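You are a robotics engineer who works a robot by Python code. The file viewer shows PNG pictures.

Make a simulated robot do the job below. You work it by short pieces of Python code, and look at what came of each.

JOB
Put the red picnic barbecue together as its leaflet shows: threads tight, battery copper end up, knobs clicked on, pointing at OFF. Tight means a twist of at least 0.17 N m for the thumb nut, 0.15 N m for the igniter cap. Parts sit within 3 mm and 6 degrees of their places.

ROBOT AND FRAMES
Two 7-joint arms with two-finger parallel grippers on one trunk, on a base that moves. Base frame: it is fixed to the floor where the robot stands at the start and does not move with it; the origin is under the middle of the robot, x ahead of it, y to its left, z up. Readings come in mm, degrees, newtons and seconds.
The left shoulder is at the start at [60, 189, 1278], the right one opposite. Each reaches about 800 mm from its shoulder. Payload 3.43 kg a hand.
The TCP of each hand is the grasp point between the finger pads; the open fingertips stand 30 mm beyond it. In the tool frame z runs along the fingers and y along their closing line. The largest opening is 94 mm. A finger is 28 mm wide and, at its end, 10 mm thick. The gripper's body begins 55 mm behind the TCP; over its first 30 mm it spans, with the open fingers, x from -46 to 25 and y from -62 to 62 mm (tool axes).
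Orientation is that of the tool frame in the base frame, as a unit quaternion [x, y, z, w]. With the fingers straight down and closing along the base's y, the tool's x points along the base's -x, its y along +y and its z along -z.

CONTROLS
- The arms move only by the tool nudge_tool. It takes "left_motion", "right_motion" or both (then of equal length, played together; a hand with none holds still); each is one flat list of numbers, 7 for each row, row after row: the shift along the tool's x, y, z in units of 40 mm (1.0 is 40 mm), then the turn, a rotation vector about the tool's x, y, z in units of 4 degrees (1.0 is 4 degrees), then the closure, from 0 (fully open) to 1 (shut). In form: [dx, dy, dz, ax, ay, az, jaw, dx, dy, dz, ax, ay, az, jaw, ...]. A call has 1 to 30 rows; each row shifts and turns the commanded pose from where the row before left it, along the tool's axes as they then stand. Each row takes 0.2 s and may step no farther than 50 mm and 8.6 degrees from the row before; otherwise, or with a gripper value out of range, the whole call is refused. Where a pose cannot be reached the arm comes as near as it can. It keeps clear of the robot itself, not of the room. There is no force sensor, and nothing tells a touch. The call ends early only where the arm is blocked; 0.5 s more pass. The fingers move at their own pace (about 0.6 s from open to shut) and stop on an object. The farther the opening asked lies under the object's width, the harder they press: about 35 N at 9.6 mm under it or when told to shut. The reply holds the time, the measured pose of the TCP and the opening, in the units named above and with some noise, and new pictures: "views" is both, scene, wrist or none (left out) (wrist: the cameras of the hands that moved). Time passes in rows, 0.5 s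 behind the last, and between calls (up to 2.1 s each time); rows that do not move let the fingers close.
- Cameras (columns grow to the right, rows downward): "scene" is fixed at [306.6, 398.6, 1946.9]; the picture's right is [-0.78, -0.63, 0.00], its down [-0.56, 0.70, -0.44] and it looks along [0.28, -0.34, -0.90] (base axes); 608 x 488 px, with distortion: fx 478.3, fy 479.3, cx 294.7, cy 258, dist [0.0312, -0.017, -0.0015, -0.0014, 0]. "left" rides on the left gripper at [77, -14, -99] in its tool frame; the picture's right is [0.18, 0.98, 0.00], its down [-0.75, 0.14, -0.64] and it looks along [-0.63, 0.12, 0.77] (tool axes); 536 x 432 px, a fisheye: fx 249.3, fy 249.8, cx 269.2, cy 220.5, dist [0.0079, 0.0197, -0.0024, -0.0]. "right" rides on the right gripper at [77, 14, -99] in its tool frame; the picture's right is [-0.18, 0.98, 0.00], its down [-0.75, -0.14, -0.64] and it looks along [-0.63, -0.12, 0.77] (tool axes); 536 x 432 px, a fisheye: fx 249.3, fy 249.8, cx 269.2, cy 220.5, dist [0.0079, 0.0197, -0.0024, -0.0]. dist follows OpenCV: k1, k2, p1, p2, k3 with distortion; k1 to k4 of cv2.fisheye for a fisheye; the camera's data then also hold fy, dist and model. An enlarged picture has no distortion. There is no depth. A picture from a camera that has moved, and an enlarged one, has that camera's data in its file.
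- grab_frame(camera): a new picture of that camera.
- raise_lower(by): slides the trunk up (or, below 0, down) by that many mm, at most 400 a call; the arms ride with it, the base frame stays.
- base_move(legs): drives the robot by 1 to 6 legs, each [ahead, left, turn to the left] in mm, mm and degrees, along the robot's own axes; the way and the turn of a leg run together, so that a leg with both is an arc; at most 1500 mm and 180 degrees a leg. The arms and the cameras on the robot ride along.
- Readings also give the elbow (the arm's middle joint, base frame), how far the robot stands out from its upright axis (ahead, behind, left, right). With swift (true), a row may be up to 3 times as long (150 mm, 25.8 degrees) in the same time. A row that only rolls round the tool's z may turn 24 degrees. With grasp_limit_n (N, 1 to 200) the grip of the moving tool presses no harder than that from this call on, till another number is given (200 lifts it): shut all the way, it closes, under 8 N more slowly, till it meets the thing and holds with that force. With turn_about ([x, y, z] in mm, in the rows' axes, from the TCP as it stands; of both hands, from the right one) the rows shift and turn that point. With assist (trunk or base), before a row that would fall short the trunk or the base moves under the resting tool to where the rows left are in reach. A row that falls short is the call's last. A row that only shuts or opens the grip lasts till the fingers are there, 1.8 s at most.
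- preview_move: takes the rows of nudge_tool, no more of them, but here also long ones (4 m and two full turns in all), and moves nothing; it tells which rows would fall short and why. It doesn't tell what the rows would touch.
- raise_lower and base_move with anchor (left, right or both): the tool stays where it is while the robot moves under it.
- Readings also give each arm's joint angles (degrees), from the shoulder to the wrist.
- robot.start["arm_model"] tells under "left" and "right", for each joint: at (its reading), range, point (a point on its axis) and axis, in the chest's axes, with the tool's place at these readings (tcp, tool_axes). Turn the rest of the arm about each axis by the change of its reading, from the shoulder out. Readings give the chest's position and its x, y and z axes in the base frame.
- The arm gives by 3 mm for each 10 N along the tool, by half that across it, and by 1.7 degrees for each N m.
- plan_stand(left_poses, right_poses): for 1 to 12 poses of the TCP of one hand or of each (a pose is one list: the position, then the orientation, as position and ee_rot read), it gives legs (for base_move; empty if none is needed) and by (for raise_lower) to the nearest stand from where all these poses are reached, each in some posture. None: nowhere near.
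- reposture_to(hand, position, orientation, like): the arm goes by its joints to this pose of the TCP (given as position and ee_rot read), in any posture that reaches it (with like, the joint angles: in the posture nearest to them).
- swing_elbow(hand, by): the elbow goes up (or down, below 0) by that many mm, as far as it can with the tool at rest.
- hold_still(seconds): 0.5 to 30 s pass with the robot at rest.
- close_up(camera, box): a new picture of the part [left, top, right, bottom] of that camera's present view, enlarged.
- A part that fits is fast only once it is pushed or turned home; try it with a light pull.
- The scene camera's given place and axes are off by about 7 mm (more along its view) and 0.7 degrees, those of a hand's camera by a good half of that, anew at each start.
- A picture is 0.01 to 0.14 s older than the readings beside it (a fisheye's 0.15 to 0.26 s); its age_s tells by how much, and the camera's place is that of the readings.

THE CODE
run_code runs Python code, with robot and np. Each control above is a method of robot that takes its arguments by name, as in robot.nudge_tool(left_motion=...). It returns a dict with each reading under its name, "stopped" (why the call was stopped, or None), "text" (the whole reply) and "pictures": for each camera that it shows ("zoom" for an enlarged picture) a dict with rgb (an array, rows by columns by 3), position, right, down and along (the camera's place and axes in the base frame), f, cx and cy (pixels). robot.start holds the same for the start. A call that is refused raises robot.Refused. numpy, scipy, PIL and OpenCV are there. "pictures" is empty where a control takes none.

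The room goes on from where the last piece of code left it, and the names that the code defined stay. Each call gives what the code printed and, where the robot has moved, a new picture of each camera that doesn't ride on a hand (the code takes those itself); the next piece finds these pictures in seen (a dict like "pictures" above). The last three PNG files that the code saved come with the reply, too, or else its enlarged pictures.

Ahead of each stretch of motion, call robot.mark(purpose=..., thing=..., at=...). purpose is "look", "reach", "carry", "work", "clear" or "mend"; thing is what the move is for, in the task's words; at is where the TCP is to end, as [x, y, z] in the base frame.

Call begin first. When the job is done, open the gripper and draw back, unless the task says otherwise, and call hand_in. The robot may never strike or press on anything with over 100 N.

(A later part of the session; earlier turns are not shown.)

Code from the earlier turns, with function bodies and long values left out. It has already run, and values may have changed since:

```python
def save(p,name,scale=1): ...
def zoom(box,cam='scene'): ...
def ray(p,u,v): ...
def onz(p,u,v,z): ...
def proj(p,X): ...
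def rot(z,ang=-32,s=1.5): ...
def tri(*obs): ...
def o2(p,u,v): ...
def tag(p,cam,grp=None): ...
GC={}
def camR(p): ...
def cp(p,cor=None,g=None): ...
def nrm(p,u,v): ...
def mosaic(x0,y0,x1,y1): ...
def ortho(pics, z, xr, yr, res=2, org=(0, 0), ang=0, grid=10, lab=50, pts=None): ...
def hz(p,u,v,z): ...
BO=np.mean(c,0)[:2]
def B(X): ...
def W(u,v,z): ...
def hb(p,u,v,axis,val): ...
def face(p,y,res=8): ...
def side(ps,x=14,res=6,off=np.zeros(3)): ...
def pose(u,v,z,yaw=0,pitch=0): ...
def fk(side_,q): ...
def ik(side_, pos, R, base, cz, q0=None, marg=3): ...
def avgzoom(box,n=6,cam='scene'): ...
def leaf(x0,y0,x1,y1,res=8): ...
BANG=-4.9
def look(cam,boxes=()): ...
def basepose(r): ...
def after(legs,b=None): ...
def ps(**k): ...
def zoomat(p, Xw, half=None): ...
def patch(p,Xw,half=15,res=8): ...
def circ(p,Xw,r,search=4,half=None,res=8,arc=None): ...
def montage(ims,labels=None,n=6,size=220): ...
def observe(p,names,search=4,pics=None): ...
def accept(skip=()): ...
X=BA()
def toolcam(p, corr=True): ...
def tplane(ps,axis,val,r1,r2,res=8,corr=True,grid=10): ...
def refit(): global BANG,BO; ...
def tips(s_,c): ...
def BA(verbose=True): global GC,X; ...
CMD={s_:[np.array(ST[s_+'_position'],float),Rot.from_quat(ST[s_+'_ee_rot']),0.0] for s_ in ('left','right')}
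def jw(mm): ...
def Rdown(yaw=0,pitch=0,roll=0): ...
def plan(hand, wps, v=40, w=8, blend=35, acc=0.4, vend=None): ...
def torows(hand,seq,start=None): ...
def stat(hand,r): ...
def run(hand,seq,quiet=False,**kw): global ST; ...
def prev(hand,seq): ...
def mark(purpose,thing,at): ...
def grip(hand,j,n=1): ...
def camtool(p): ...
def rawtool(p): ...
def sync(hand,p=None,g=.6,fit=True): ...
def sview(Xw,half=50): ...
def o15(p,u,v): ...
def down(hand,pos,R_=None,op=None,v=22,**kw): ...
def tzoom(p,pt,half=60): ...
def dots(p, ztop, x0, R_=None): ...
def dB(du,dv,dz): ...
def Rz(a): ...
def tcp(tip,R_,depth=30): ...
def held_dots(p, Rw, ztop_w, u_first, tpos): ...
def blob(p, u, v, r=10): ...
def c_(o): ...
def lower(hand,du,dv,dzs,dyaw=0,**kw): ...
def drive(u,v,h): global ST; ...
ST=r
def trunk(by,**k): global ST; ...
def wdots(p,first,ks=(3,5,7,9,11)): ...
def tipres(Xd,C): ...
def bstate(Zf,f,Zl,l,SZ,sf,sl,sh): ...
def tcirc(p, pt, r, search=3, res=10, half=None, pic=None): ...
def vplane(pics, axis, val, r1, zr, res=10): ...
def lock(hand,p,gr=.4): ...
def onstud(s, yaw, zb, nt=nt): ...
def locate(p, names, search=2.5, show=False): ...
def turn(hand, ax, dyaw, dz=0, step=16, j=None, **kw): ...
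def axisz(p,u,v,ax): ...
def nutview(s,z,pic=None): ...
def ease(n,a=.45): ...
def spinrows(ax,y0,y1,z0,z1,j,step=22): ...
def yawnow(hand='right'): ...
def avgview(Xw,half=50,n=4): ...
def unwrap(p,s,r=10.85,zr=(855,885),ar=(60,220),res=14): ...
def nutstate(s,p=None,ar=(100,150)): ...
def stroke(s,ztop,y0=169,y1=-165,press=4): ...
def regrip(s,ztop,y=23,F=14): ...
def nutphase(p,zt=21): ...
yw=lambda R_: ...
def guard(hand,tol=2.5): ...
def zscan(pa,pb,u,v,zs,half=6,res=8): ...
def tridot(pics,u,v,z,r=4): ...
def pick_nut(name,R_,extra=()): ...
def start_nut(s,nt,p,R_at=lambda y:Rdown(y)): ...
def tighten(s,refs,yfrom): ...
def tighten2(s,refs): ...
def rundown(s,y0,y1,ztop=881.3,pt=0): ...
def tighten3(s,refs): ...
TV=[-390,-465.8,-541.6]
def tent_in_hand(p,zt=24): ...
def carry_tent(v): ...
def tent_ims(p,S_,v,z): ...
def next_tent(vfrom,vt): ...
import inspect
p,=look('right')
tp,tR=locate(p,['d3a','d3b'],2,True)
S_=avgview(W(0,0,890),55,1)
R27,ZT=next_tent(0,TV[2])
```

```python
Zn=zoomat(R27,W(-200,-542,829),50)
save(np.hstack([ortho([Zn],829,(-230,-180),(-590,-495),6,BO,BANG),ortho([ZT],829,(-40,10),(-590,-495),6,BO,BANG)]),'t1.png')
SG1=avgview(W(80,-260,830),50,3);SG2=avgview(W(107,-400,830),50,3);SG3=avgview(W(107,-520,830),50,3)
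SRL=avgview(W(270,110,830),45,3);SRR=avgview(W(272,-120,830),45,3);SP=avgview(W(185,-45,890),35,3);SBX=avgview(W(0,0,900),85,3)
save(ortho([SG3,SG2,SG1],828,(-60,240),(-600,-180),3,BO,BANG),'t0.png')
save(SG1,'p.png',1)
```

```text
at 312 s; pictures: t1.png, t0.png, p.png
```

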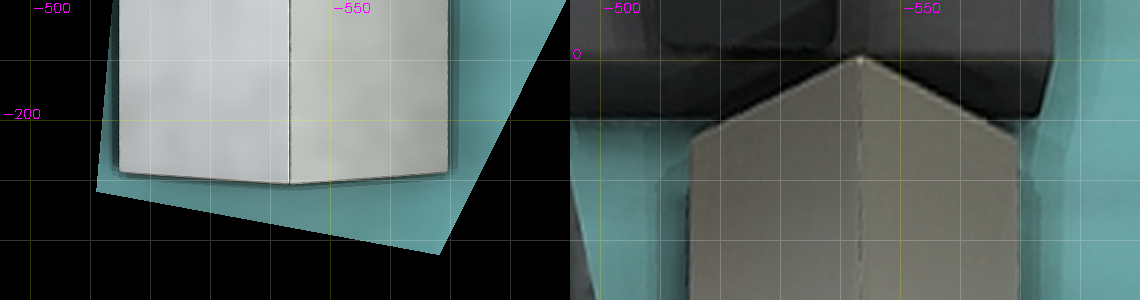

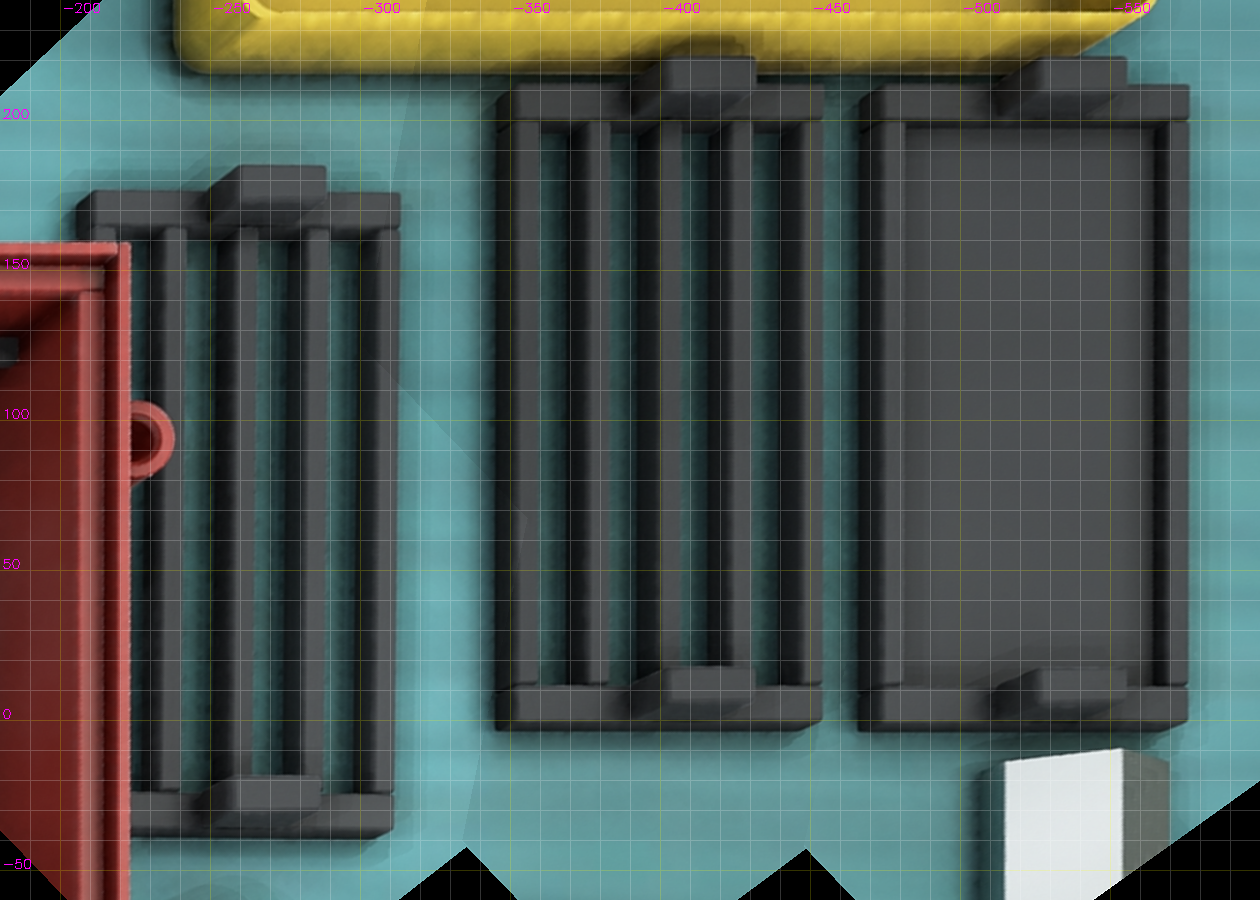

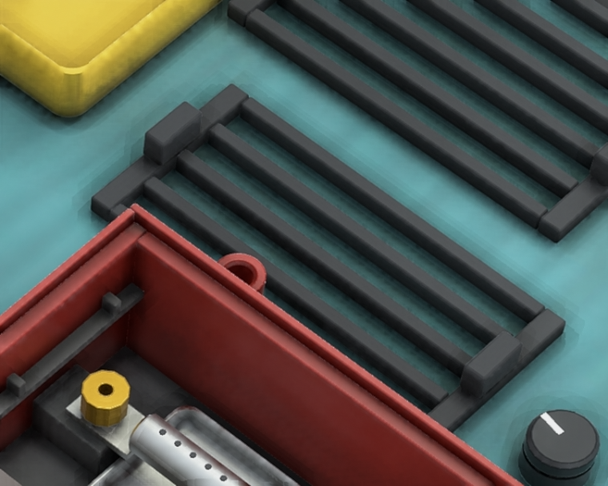

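```python
lock('right',R27,.3)
down('right',W(-110.9,-542.3,852.9),Rdown(0),62,quiet=True); guard('right')
run('right',grip('right',1),grasp_limit_n=12)
assert 52<ST['right_opening']<58
p,S_=carry_tent(-100)
tp=np.array(ST['right_position']);print(B(camtool(p)[0]))
save(tent_ims(p,S_,-100,946-23.9),'t.png');save(p,'p.png',2)
```

```text
lock [0.01 0.16 0.9 ] [0.06 0.07 0.04]
t=314.9 right at [-109.7 -542.6  852.2] err [ 1.2 -0.3 -0.7] rot [-0.11  0.    0.19] open 54.9 q [114.9, 67.8, 22.3, 52.6, -0.1, 37.2, -57.0] chest z 1225.5 
18 rows: every row is in reach
t=319.6 right at [ 7.000e-01 -9.980e+01  9.436e+02] err [ 0.7  0.2 -2.4] rot [-0.11  0.    0.19] open 54.9 q [54.4, 32.0, 37.3, 87.4, -0.2, 23.2, 3.7] chest z 1224.8 
[ 6.71963404e-01 -9.91147557e+01  9.44710948e+02]
at 320 s; pictures: scene, t.png, p.png
```

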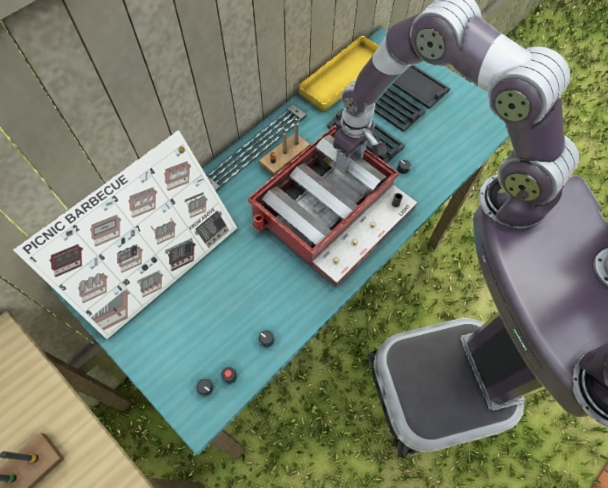

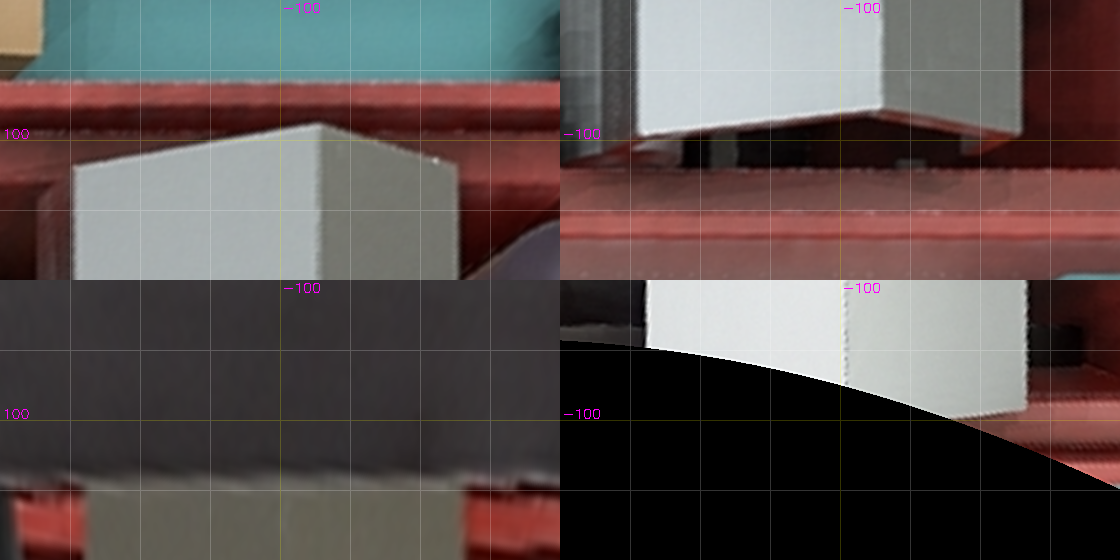

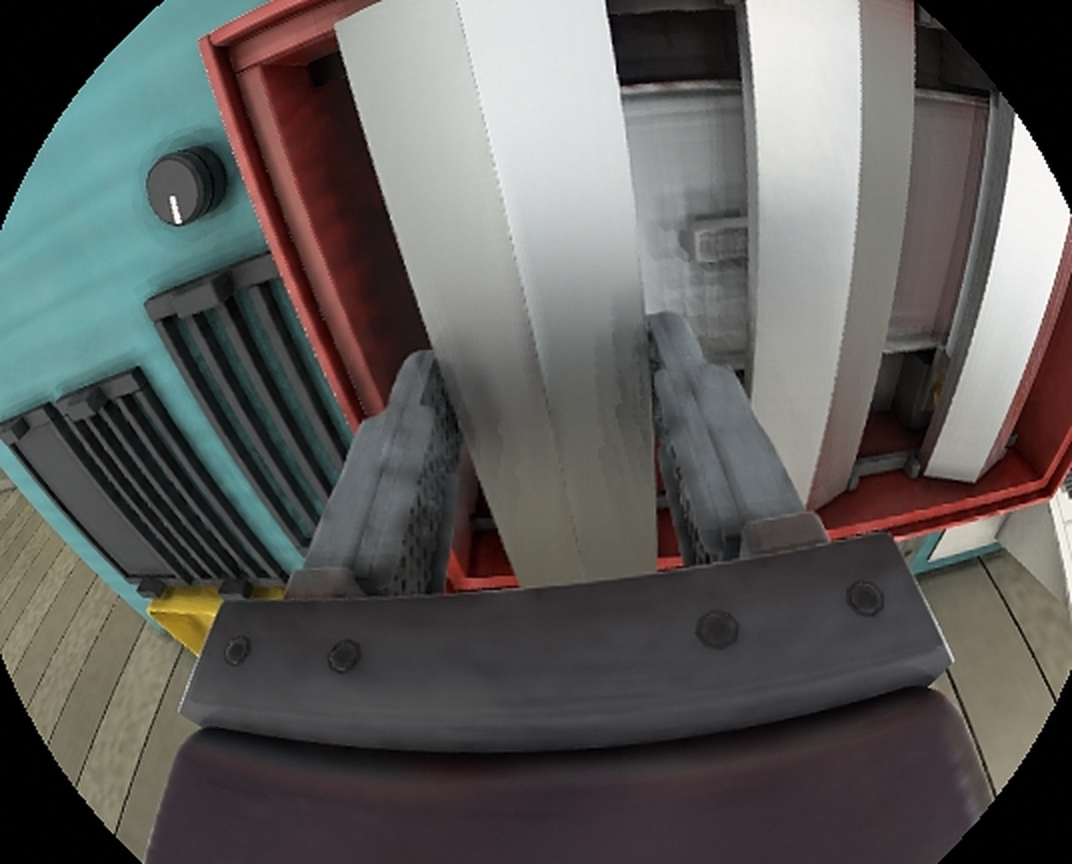

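```python
lower('right',.5,-1.1,[4,13,22,28,31,32.2])
p,=look('right');S_=avgview(W(0,-100,890),55,1);print(B(camtool(p)[0]))
save(tent_ims(p,S_,-100,890.3),'t.png');save(p,'p.png',2)
```

```text
t=320.9 right at [   1.9 -100.8  913.6] err [ 1.4  0.3 -0.2] rot [-0.11  0.    0.19] open 54.9 q [54.7, 36.8, 38.3, 84.5, -0.3, 20.3, 3.6] chest z 1224.9 
[   1.17051476 -100.71231351  913.99913886]
at 321 s; pictures: scene, t.png, p.png
```

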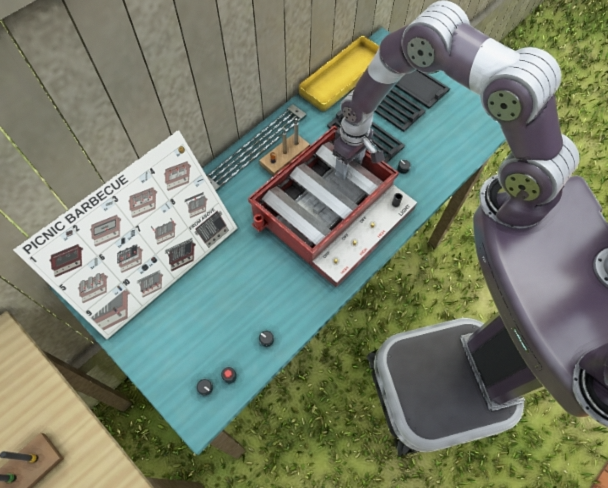

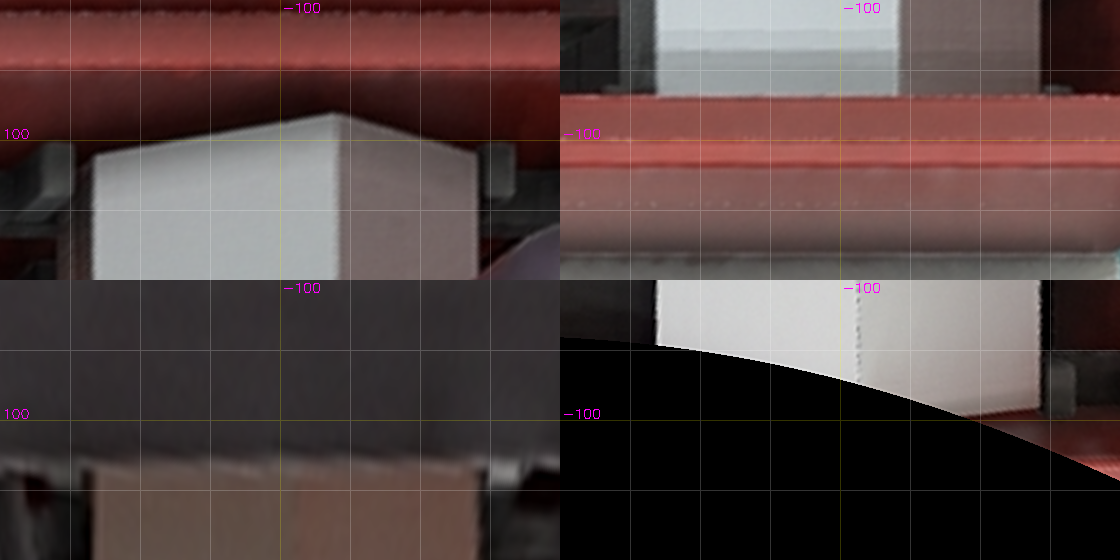

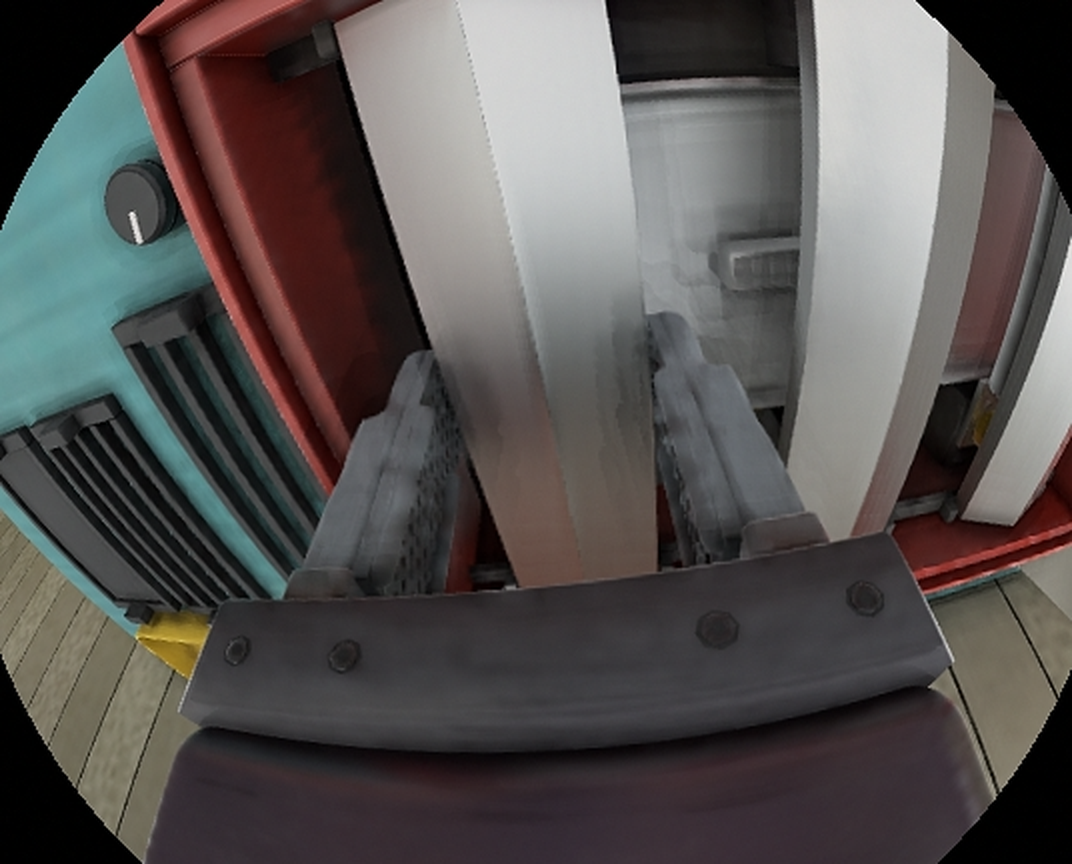

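```python
save(ortho([SBX],909.8,(-130,130),(-200,200),3.2,BO,BANG),'t0.png')
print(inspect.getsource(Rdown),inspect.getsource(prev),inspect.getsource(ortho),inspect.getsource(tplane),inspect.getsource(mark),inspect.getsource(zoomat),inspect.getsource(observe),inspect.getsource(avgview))
print({k:B(v).round(1) for k,v in X.items()})
```

```text
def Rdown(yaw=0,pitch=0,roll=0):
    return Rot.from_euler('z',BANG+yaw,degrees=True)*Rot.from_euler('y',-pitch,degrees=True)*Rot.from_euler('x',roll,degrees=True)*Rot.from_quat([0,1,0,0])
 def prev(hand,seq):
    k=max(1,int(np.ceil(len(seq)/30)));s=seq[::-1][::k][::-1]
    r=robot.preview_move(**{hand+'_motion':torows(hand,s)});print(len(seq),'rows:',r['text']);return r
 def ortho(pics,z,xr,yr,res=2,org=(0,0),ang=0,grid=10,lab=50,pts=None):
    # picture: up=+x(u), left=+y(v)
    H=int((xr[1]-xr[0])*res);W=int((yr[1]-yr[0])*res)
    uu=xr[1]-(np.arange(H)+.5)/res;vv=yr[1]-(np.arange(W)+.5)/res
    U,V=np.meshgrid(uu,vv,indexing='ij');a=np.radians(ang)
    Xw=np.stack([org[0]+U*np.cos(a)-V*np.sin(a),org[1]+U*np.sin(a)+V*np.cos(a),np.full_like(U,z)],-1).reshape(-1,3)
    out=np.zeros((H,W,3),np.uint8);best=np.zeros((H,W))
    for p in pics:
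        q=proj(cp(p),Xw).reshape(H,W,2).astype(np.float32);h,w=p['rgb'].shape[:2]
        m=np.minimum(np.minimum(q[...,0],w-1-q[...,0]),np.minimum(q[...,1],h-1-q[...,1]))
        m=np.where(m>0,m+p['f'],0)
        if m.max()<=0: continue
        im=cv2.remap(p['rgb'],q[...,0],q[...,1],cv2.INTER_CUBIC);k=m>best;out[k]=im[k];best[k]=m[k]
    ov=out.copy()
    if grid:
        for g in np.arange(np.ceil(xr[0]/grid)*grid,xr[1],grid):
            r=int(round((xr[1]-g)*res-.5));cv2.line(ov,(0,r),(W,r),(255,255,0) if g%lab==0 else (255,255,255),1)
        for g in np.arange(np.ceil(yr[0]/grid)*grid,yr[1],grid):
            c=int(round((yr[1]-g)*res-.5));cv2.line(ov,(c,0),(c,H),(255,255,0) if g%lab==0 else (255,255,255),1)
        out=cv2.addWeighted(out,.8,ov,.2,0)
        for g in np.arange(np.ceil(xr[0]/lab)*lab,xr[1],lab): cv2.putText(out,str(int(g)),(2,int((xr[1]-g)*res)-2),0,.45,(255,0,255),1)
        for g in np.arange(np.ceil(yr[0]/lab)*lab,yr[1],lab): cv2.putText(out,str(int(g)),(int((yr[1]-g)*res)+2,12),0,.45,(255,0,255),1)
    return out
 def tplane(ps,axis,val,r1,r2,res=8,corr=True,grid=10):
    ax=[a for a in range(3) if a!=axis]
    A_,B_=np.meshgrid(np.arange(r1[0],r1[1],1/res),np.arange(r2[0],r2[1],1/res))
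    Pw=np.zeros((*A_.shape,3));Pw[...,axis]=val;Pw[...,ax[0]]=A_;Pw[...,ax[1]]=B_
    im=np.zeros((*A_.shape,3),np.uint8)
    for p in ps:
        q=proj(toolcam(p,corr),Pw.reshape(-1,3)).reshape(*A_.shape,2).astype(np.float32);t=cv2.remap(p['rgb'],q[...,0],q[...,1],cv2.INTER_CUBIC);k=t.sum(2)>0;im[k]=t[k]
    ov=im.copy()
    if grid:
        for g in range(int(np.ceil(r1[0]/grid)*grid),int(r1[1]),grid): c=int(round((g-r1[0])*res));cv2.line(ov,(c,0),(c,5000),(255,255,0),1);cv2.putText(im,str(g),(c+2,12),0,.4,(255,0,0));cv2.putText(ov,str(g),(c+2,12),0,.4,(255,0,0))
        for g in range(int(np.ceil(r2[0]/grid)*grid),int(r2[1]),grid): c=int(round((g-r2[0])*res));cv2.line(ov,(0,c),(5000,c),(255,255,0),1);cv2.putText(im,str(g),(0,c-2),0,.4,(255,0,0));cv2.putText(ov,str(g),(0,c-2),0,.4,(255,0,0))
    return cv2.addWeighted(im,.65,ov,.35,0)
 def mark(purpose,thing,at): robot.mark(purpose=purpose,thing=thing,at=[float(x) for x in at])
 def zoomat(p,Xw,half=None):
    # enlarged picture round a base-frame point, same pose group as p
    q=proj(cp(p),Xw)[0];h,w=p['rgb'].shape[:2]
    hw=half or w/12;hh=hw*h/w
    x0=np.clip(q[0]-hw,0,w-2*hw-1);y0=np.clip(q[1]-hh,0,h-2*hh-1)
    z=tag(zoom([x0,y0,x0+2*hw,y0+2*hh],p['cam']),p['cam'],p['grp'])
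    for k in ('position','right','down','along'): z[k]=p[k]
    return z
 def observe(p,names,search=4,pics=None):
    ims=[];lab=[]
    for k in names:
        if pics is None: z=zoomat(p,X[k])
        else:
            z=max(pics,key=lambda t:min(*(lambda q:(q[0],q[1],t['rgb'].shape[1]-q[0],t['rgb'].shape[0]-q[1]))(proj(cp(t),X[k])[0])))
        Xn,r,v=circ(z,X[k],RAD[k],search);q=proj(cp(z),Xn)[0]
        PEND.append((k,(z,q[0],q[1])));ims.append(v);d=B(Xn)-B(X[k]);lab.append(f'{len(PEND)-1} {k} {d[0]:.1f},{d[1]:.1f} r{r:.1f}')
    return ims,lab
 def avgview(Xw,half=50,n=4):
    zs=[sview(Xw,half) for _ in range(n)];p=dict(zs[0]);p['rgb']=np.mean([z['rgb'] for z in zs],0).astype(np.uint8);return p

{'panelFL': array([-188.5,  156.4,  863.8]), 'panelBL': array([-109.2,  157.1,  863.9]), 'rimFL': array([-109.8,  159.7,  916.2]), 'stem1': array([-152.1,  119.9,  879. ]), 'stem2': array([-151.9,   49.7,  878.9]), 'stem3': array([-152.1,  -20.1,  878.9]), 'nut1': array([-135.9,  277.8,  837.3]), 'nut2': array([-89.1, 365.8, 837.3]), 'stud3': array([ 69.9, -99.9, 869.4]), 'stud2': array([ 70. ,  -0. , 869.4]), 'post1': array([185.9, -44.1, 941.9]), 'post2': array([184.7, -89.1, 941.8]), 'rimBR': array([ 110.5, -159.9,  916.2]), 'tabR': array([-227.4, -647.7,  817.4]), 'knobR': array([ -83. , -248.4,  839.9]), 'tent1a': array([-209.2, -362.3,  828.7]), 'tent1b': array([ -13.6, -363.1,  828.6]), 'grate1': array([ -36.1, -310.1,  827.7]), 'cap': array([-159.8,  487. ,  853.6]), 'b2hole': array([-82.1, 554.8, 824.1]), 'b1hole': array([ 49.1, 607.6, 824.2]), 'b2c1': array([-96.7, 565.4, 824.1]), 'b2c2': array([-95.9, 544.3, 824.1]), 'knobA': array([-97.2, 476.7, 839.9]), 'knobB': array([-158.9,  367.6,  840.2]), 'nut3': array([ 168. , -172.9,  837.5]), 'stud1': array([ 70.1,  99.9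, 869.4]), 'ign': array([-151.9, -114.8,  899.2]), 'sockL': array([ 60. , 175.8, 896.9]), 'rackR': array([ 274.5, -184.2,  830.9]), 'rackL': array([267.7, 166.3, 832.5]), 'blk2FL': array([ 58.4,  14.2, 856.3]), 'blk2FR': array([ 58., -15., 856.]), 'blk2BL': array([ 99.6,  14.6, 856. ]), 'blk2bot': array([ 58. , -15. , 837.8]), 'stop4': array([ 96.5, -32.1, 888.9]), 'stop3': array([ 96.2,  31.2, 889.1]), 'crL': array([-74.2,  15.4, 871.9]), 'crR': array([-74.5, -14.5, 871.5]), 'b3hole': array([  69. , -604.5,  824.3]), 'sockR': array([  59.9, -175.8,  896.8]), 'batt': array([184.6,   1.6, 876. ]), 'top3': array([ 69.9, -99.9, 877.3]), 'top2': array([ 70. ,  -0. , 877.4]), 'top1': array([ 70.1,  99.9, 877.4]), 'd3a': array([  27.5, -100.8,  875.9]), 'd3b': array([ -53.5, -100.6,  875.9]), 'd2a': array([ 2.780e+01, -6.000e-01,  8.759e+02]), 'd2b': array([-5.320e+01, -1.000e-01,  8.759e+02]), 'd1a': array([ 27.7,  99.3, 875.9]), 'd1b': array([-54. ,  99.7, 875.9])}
at 321 s; pictures: t0.png
```

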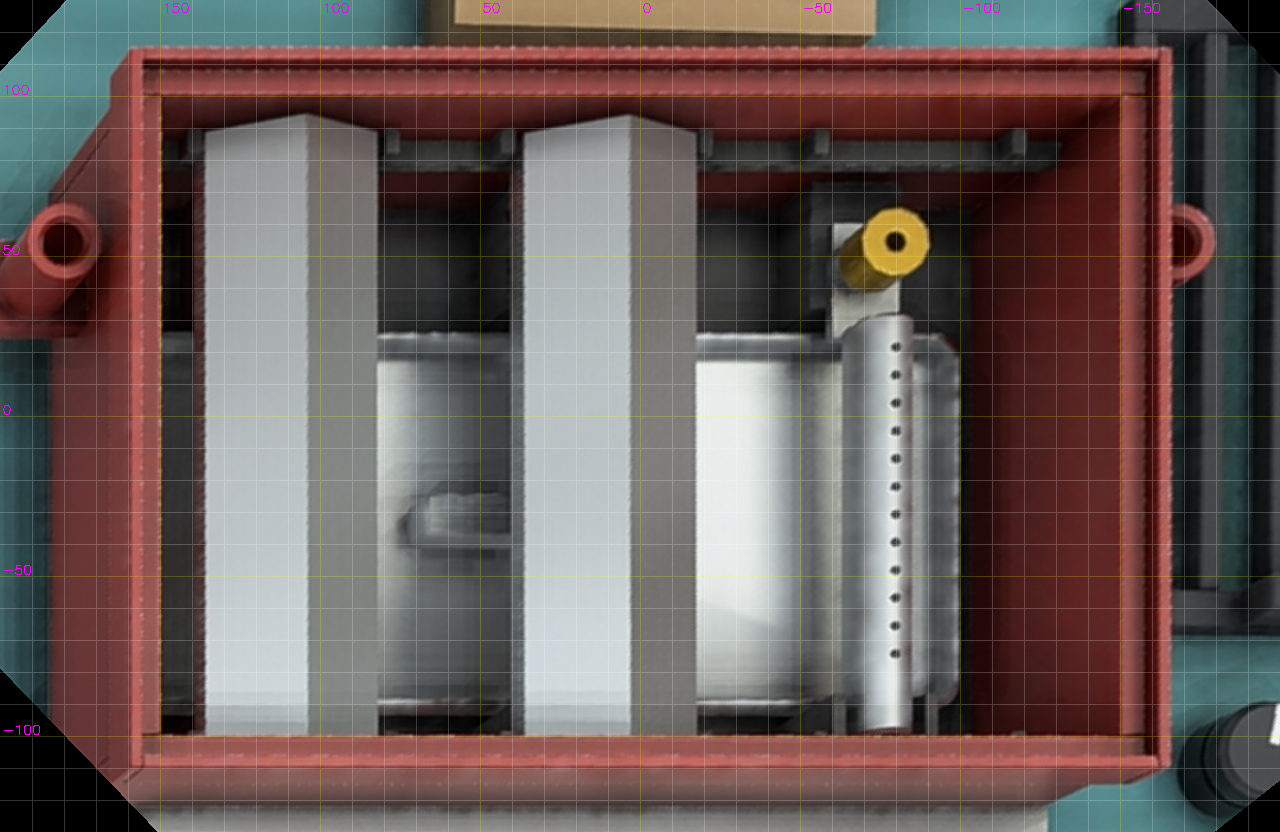

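```python
mark('clear','heat tent',W(0,-100,960))
run('right',grip('right',jw(63)),grasp_limit_n=200,quiet=True)
mark('reach','grate',W(69.5,-260.5,852.7))
sq=plan('right',[(W(0,-100,968),None,None),(W(69.5,-260.5,968),Rdown(-.6),None),(W(69.5,-260.5,880),None,None)],blend=[18,30],v=40,vend=.3)
sq=[(p,Q,jw(63)) for p,Q,j in sq]
r=prev('right',sq+[(W(69.5,-260.5,852.7),Rdown(-.6),1)]);assert 'every row is in reach' in r['text']
run('right',sq)
R28,=look('right');Za=zoomat(R28,W(70,-260,828),90);Zb=zoomat(R28,W(-20,-260,828),100)
save(ortho([Za,Zb],828.7,(-50,190),(-330,-190),5,BO,BANG),'t1.png');save(R28,'p.png',2)
print(B(camtool(R28)[0]))
S_=avgview(W(0,0,890),85,2);save(ortho([S_],890.3,(-120,120),(-160,160),4,BO,BANG),'t0.png')
```

```text
11 rows: every row is in reach
t=324.7 right at [  70.3 -259.4  878.9] err [ 0.8  1.1 -1.1] rot [ 0.    0.   -0.13] open 62.9 q [74.7, 57.4, 27.3, 62.3, 0.1, 33.0, -15.9] chest z 1227.2 
[  69.78002167 -258.23088446  879.33439683]
at 325 s; pictures: scene, t1.png, p.png, t0.png
```

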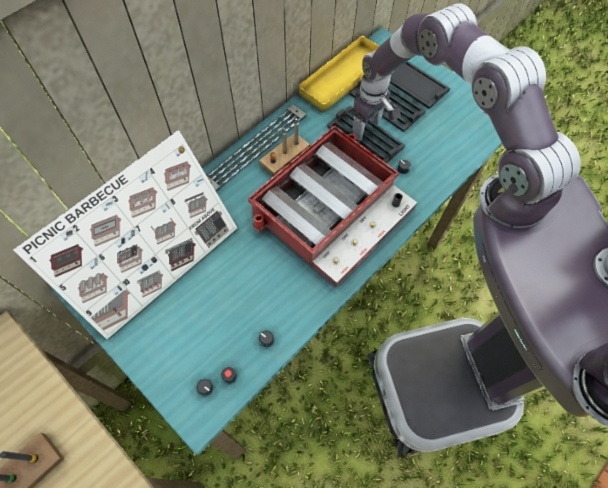

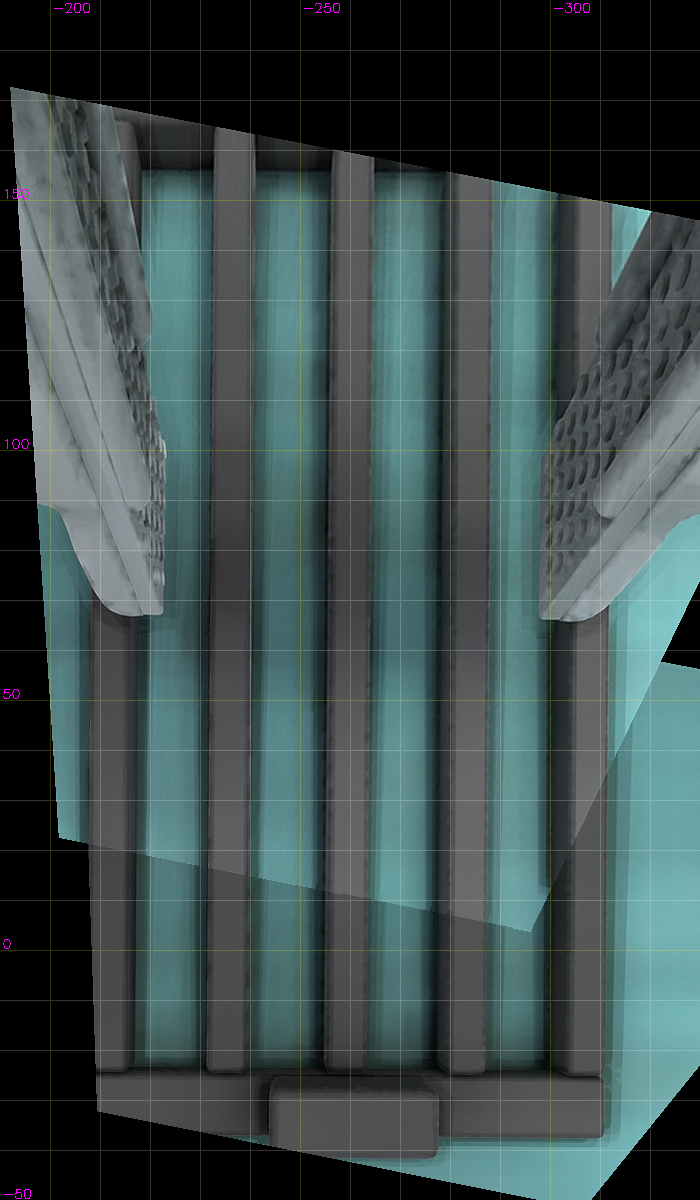

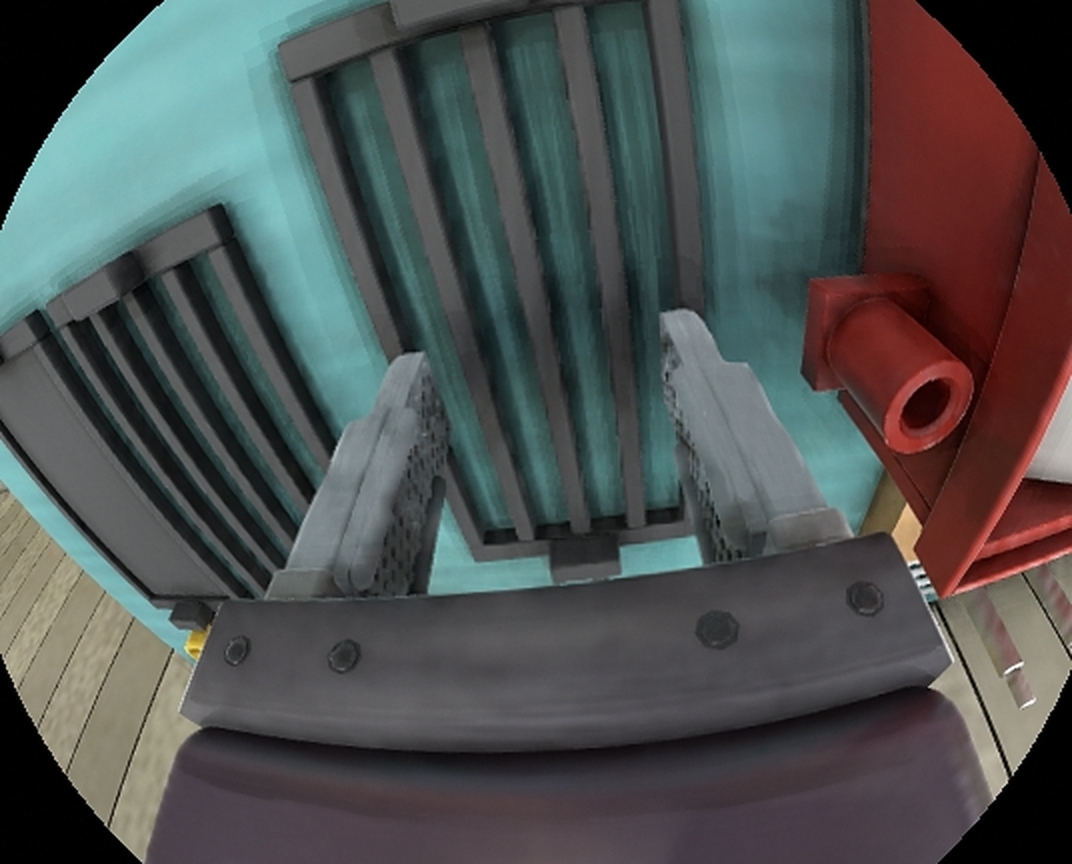

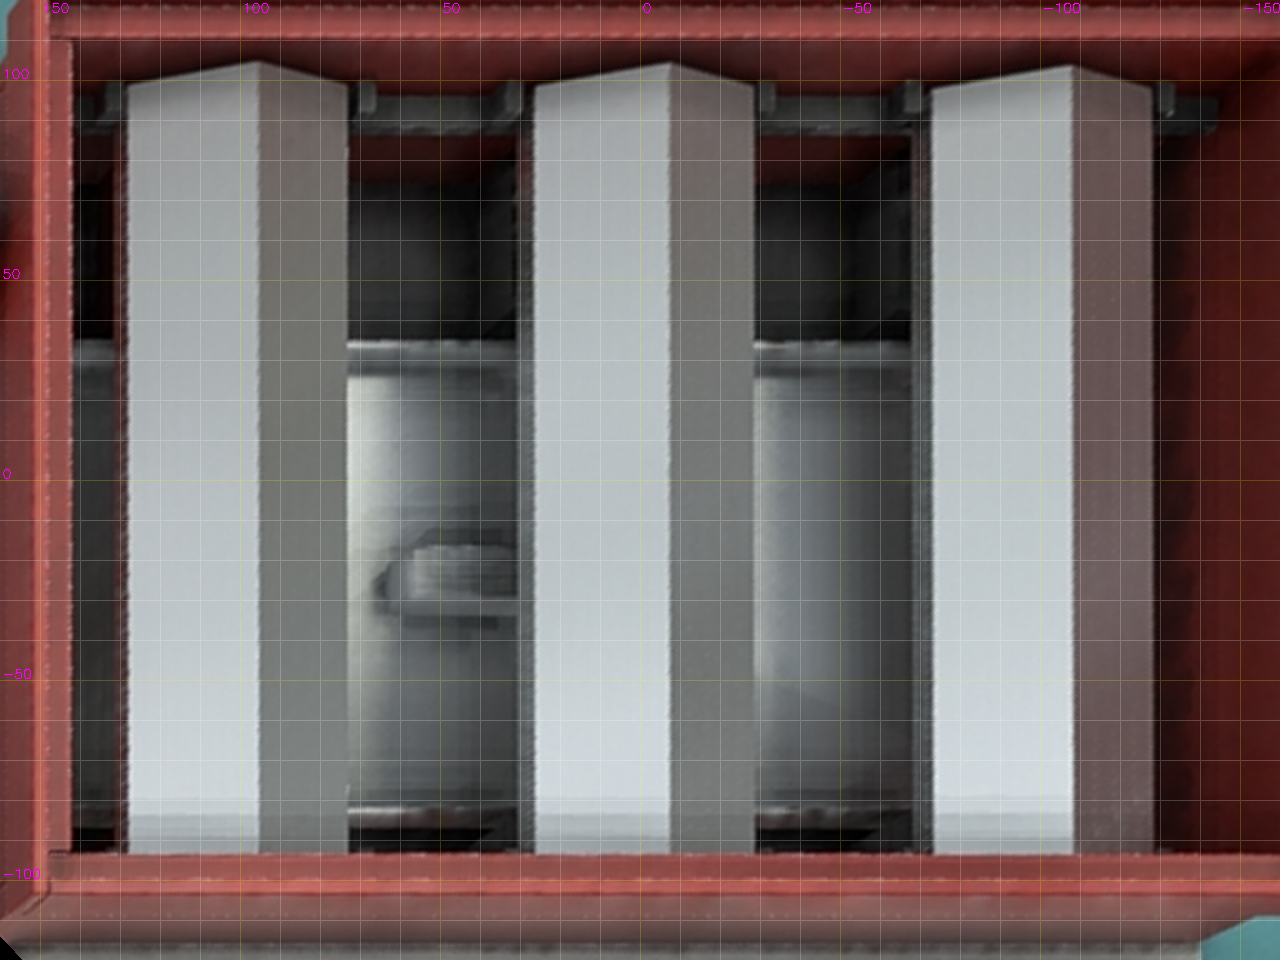

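```python
lock('right',R28,.3)
down('right',W(68.9,-259.6,853.0),Rdown(-.55),60.5,v=14); guard('right')
run('right',grip('right',1),grasp_limit_n=18)
p,=look('right');Zn=zoomat(p,W(-20,-260,828),110);save(p,'p.png',2)
def tl(p,z,r1,r2,res=5): return tplane([p],2,z,r1,r2,res)
save(tl(Zn,24,(20,120),(-65,65)),'t0.png')
```

```text
lock [ 0.47  2.24 -0.67] [-0.01 -0.01 -0.04]
t=326.0 right at [  68.7 -261.7  851.3] err [-0.2 -2.1 -1.7] rot [ 0.01  0.11 -0.18] open 61.0 q [74.9, 61.9, 27.0, 59.3, 0.0, 31.9, -16.1] chest z 1227.2 
t=326.8 right at [  68.6 -262.   851.2] err [-0.3 -2.4 -1.8] rot [-0.11  0.01 -0.18] open 55.5 q [74.9, 61.7, 27.1, 59.5, -0.1, 31.5, -16.1] chest z 1227.2
at 327 s; pictures: scene, p.png, t0.png
```

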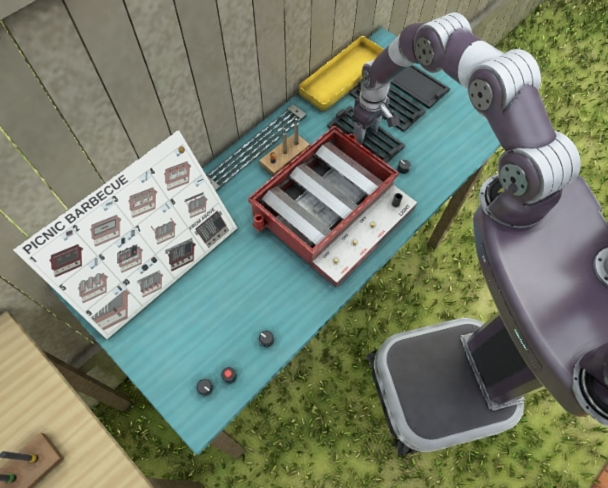

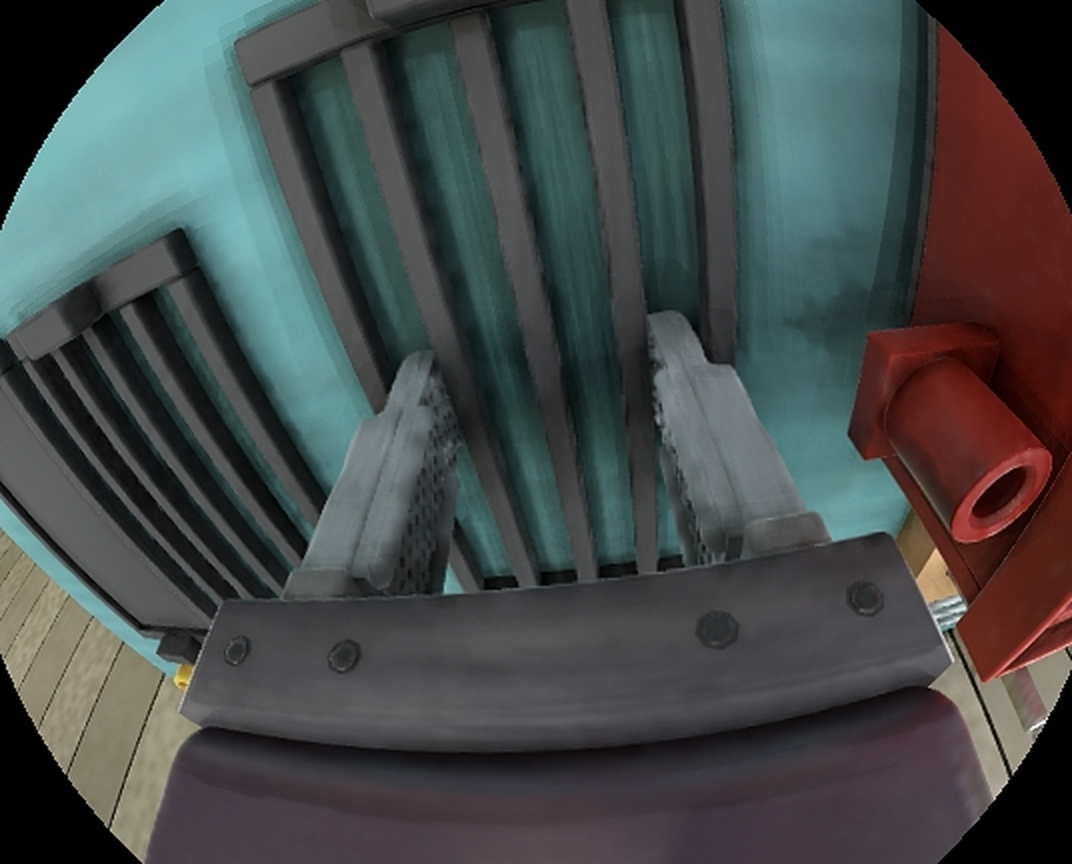

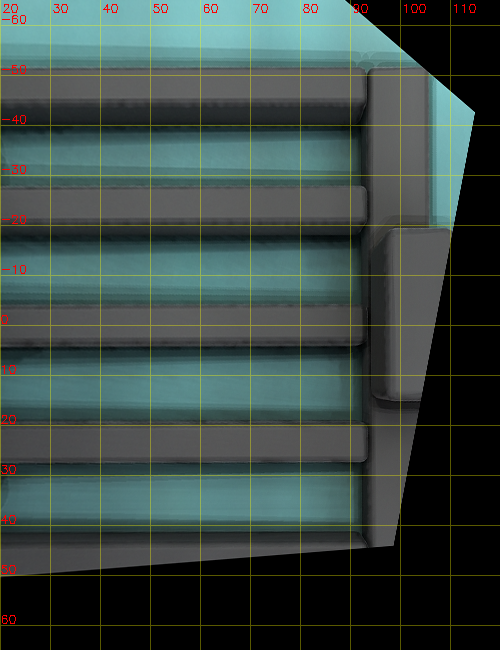

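```python
CMD['right'][0]=CMD['right'][0]-dB(.3,1.8,-.8)
def carry_grate(v,via=None):
    mark('carry','grate',W(0,v,942))
    b=B(CMD['right'][0])
    sq=plan('right',[(W(b[0],b[1],978),None,None)]+(via or [])+[(W(0,v,978),Rdown(0),None),(W(0,v,955),None,None)],blend=[25]+[40]*len(via or [])+[10],v=34,acc=.3,vend=.25)
    r=prev('right',sq+[(W(0,v,940),Rdown(0),1)]);assert 'every row is in reach' in r['text']
    run('right',sq);assert 52<ST['right_opening']<58
    p,=look('right');S_=avgview(W(0,v,925),60,2)
    return p,S_
def grate_ims(p,S_,v,z):
    return np.vstack([np.hstack([ortho([q],z,ur,(v-62,v+62),5,BO,BANG) for ur in ((80,125),(-125,-80))]) for q in (S_,p)])
p,S_=carry_grate(104)
tp,tR=locate(p,['sockL'],2,True)
Zn=zoomat(p,W(-90,104,930),120)
save(grate_ims(Zn,S_,104,tp[2]-23.8),'t.png');save(p,'p.png',2)
```

```text
19 rows: every row is in reach
t=331.4 right at [1.000e-01 1.047e+02 9.528e+02] err [ 0.1  0.7 -2.2] rot [-0.23 -0.1  -0.04] open 55.5 q [27.1, 40.8, 30.3, 75.2, -0.5, 33.5, 31.3] chest z 1225.2 
located [5.7000e-01 1.0355e+02 9.5301e+02] cmd [ -0. 104. 955.] res [0.01] ['r6.7']
at 331 s; pictures: scene, loc.png, t.png, p.png
```

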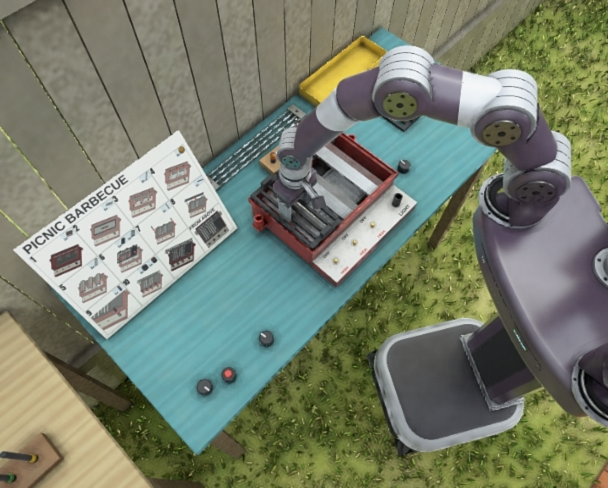

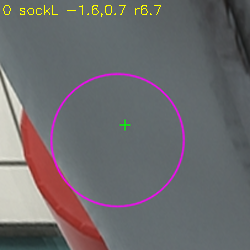

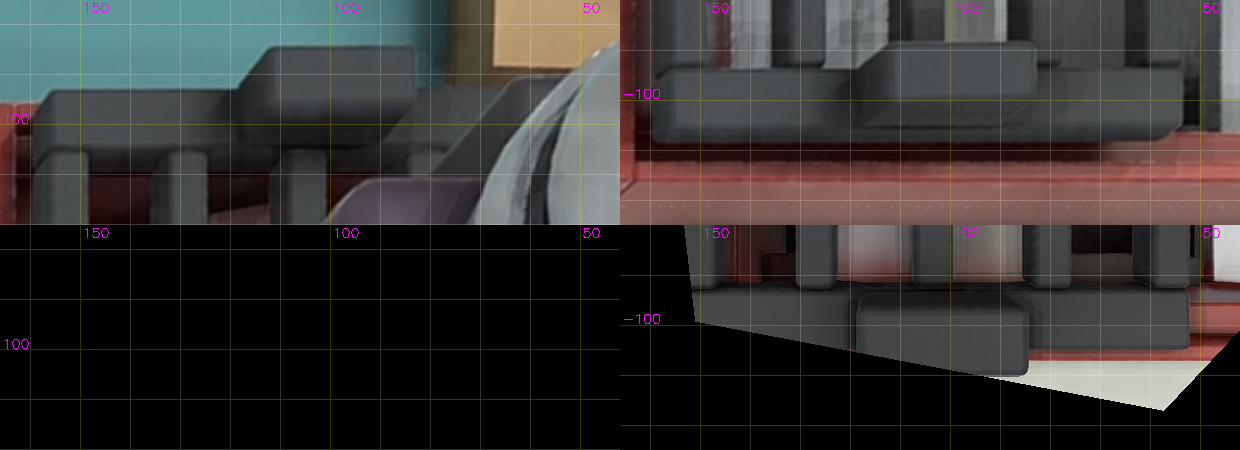

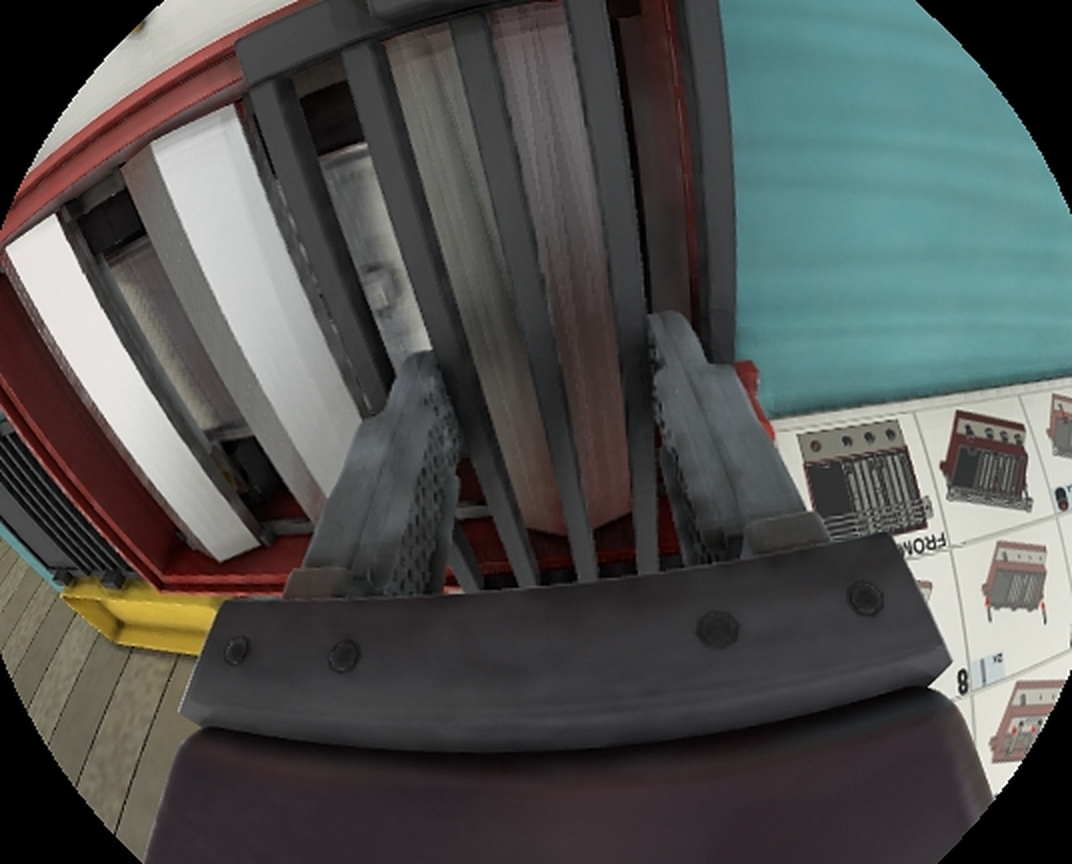

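```python
lower('right',-.8,-.4,[3,7,10.5,12.5,13.7])
p,=look('right');S_=avgview(W(0,104,918),60,2);Zn=zoomat(p,W(-90,104,918),120);print(B(camtool(p)[0]))
save(grate_ims(Zn,S_,104,917.8),'t.png');save(p,'p.png',2)
```

```text
t=332.5 right at [-3.000e-01  1.026e+02  9.429e+02] err [ 0.5 -1.   1.6] rot [-0.12 -0.22 -0.04] open 55.5 q [27.2, 42.1, 30.8, 74.7, -0.4, 32.3, 31.2] chest z 1225.3 
[ -1.5240294  104.19440994 942.42003314]
at 333 s; pictures: scene, t.png, p.png
```

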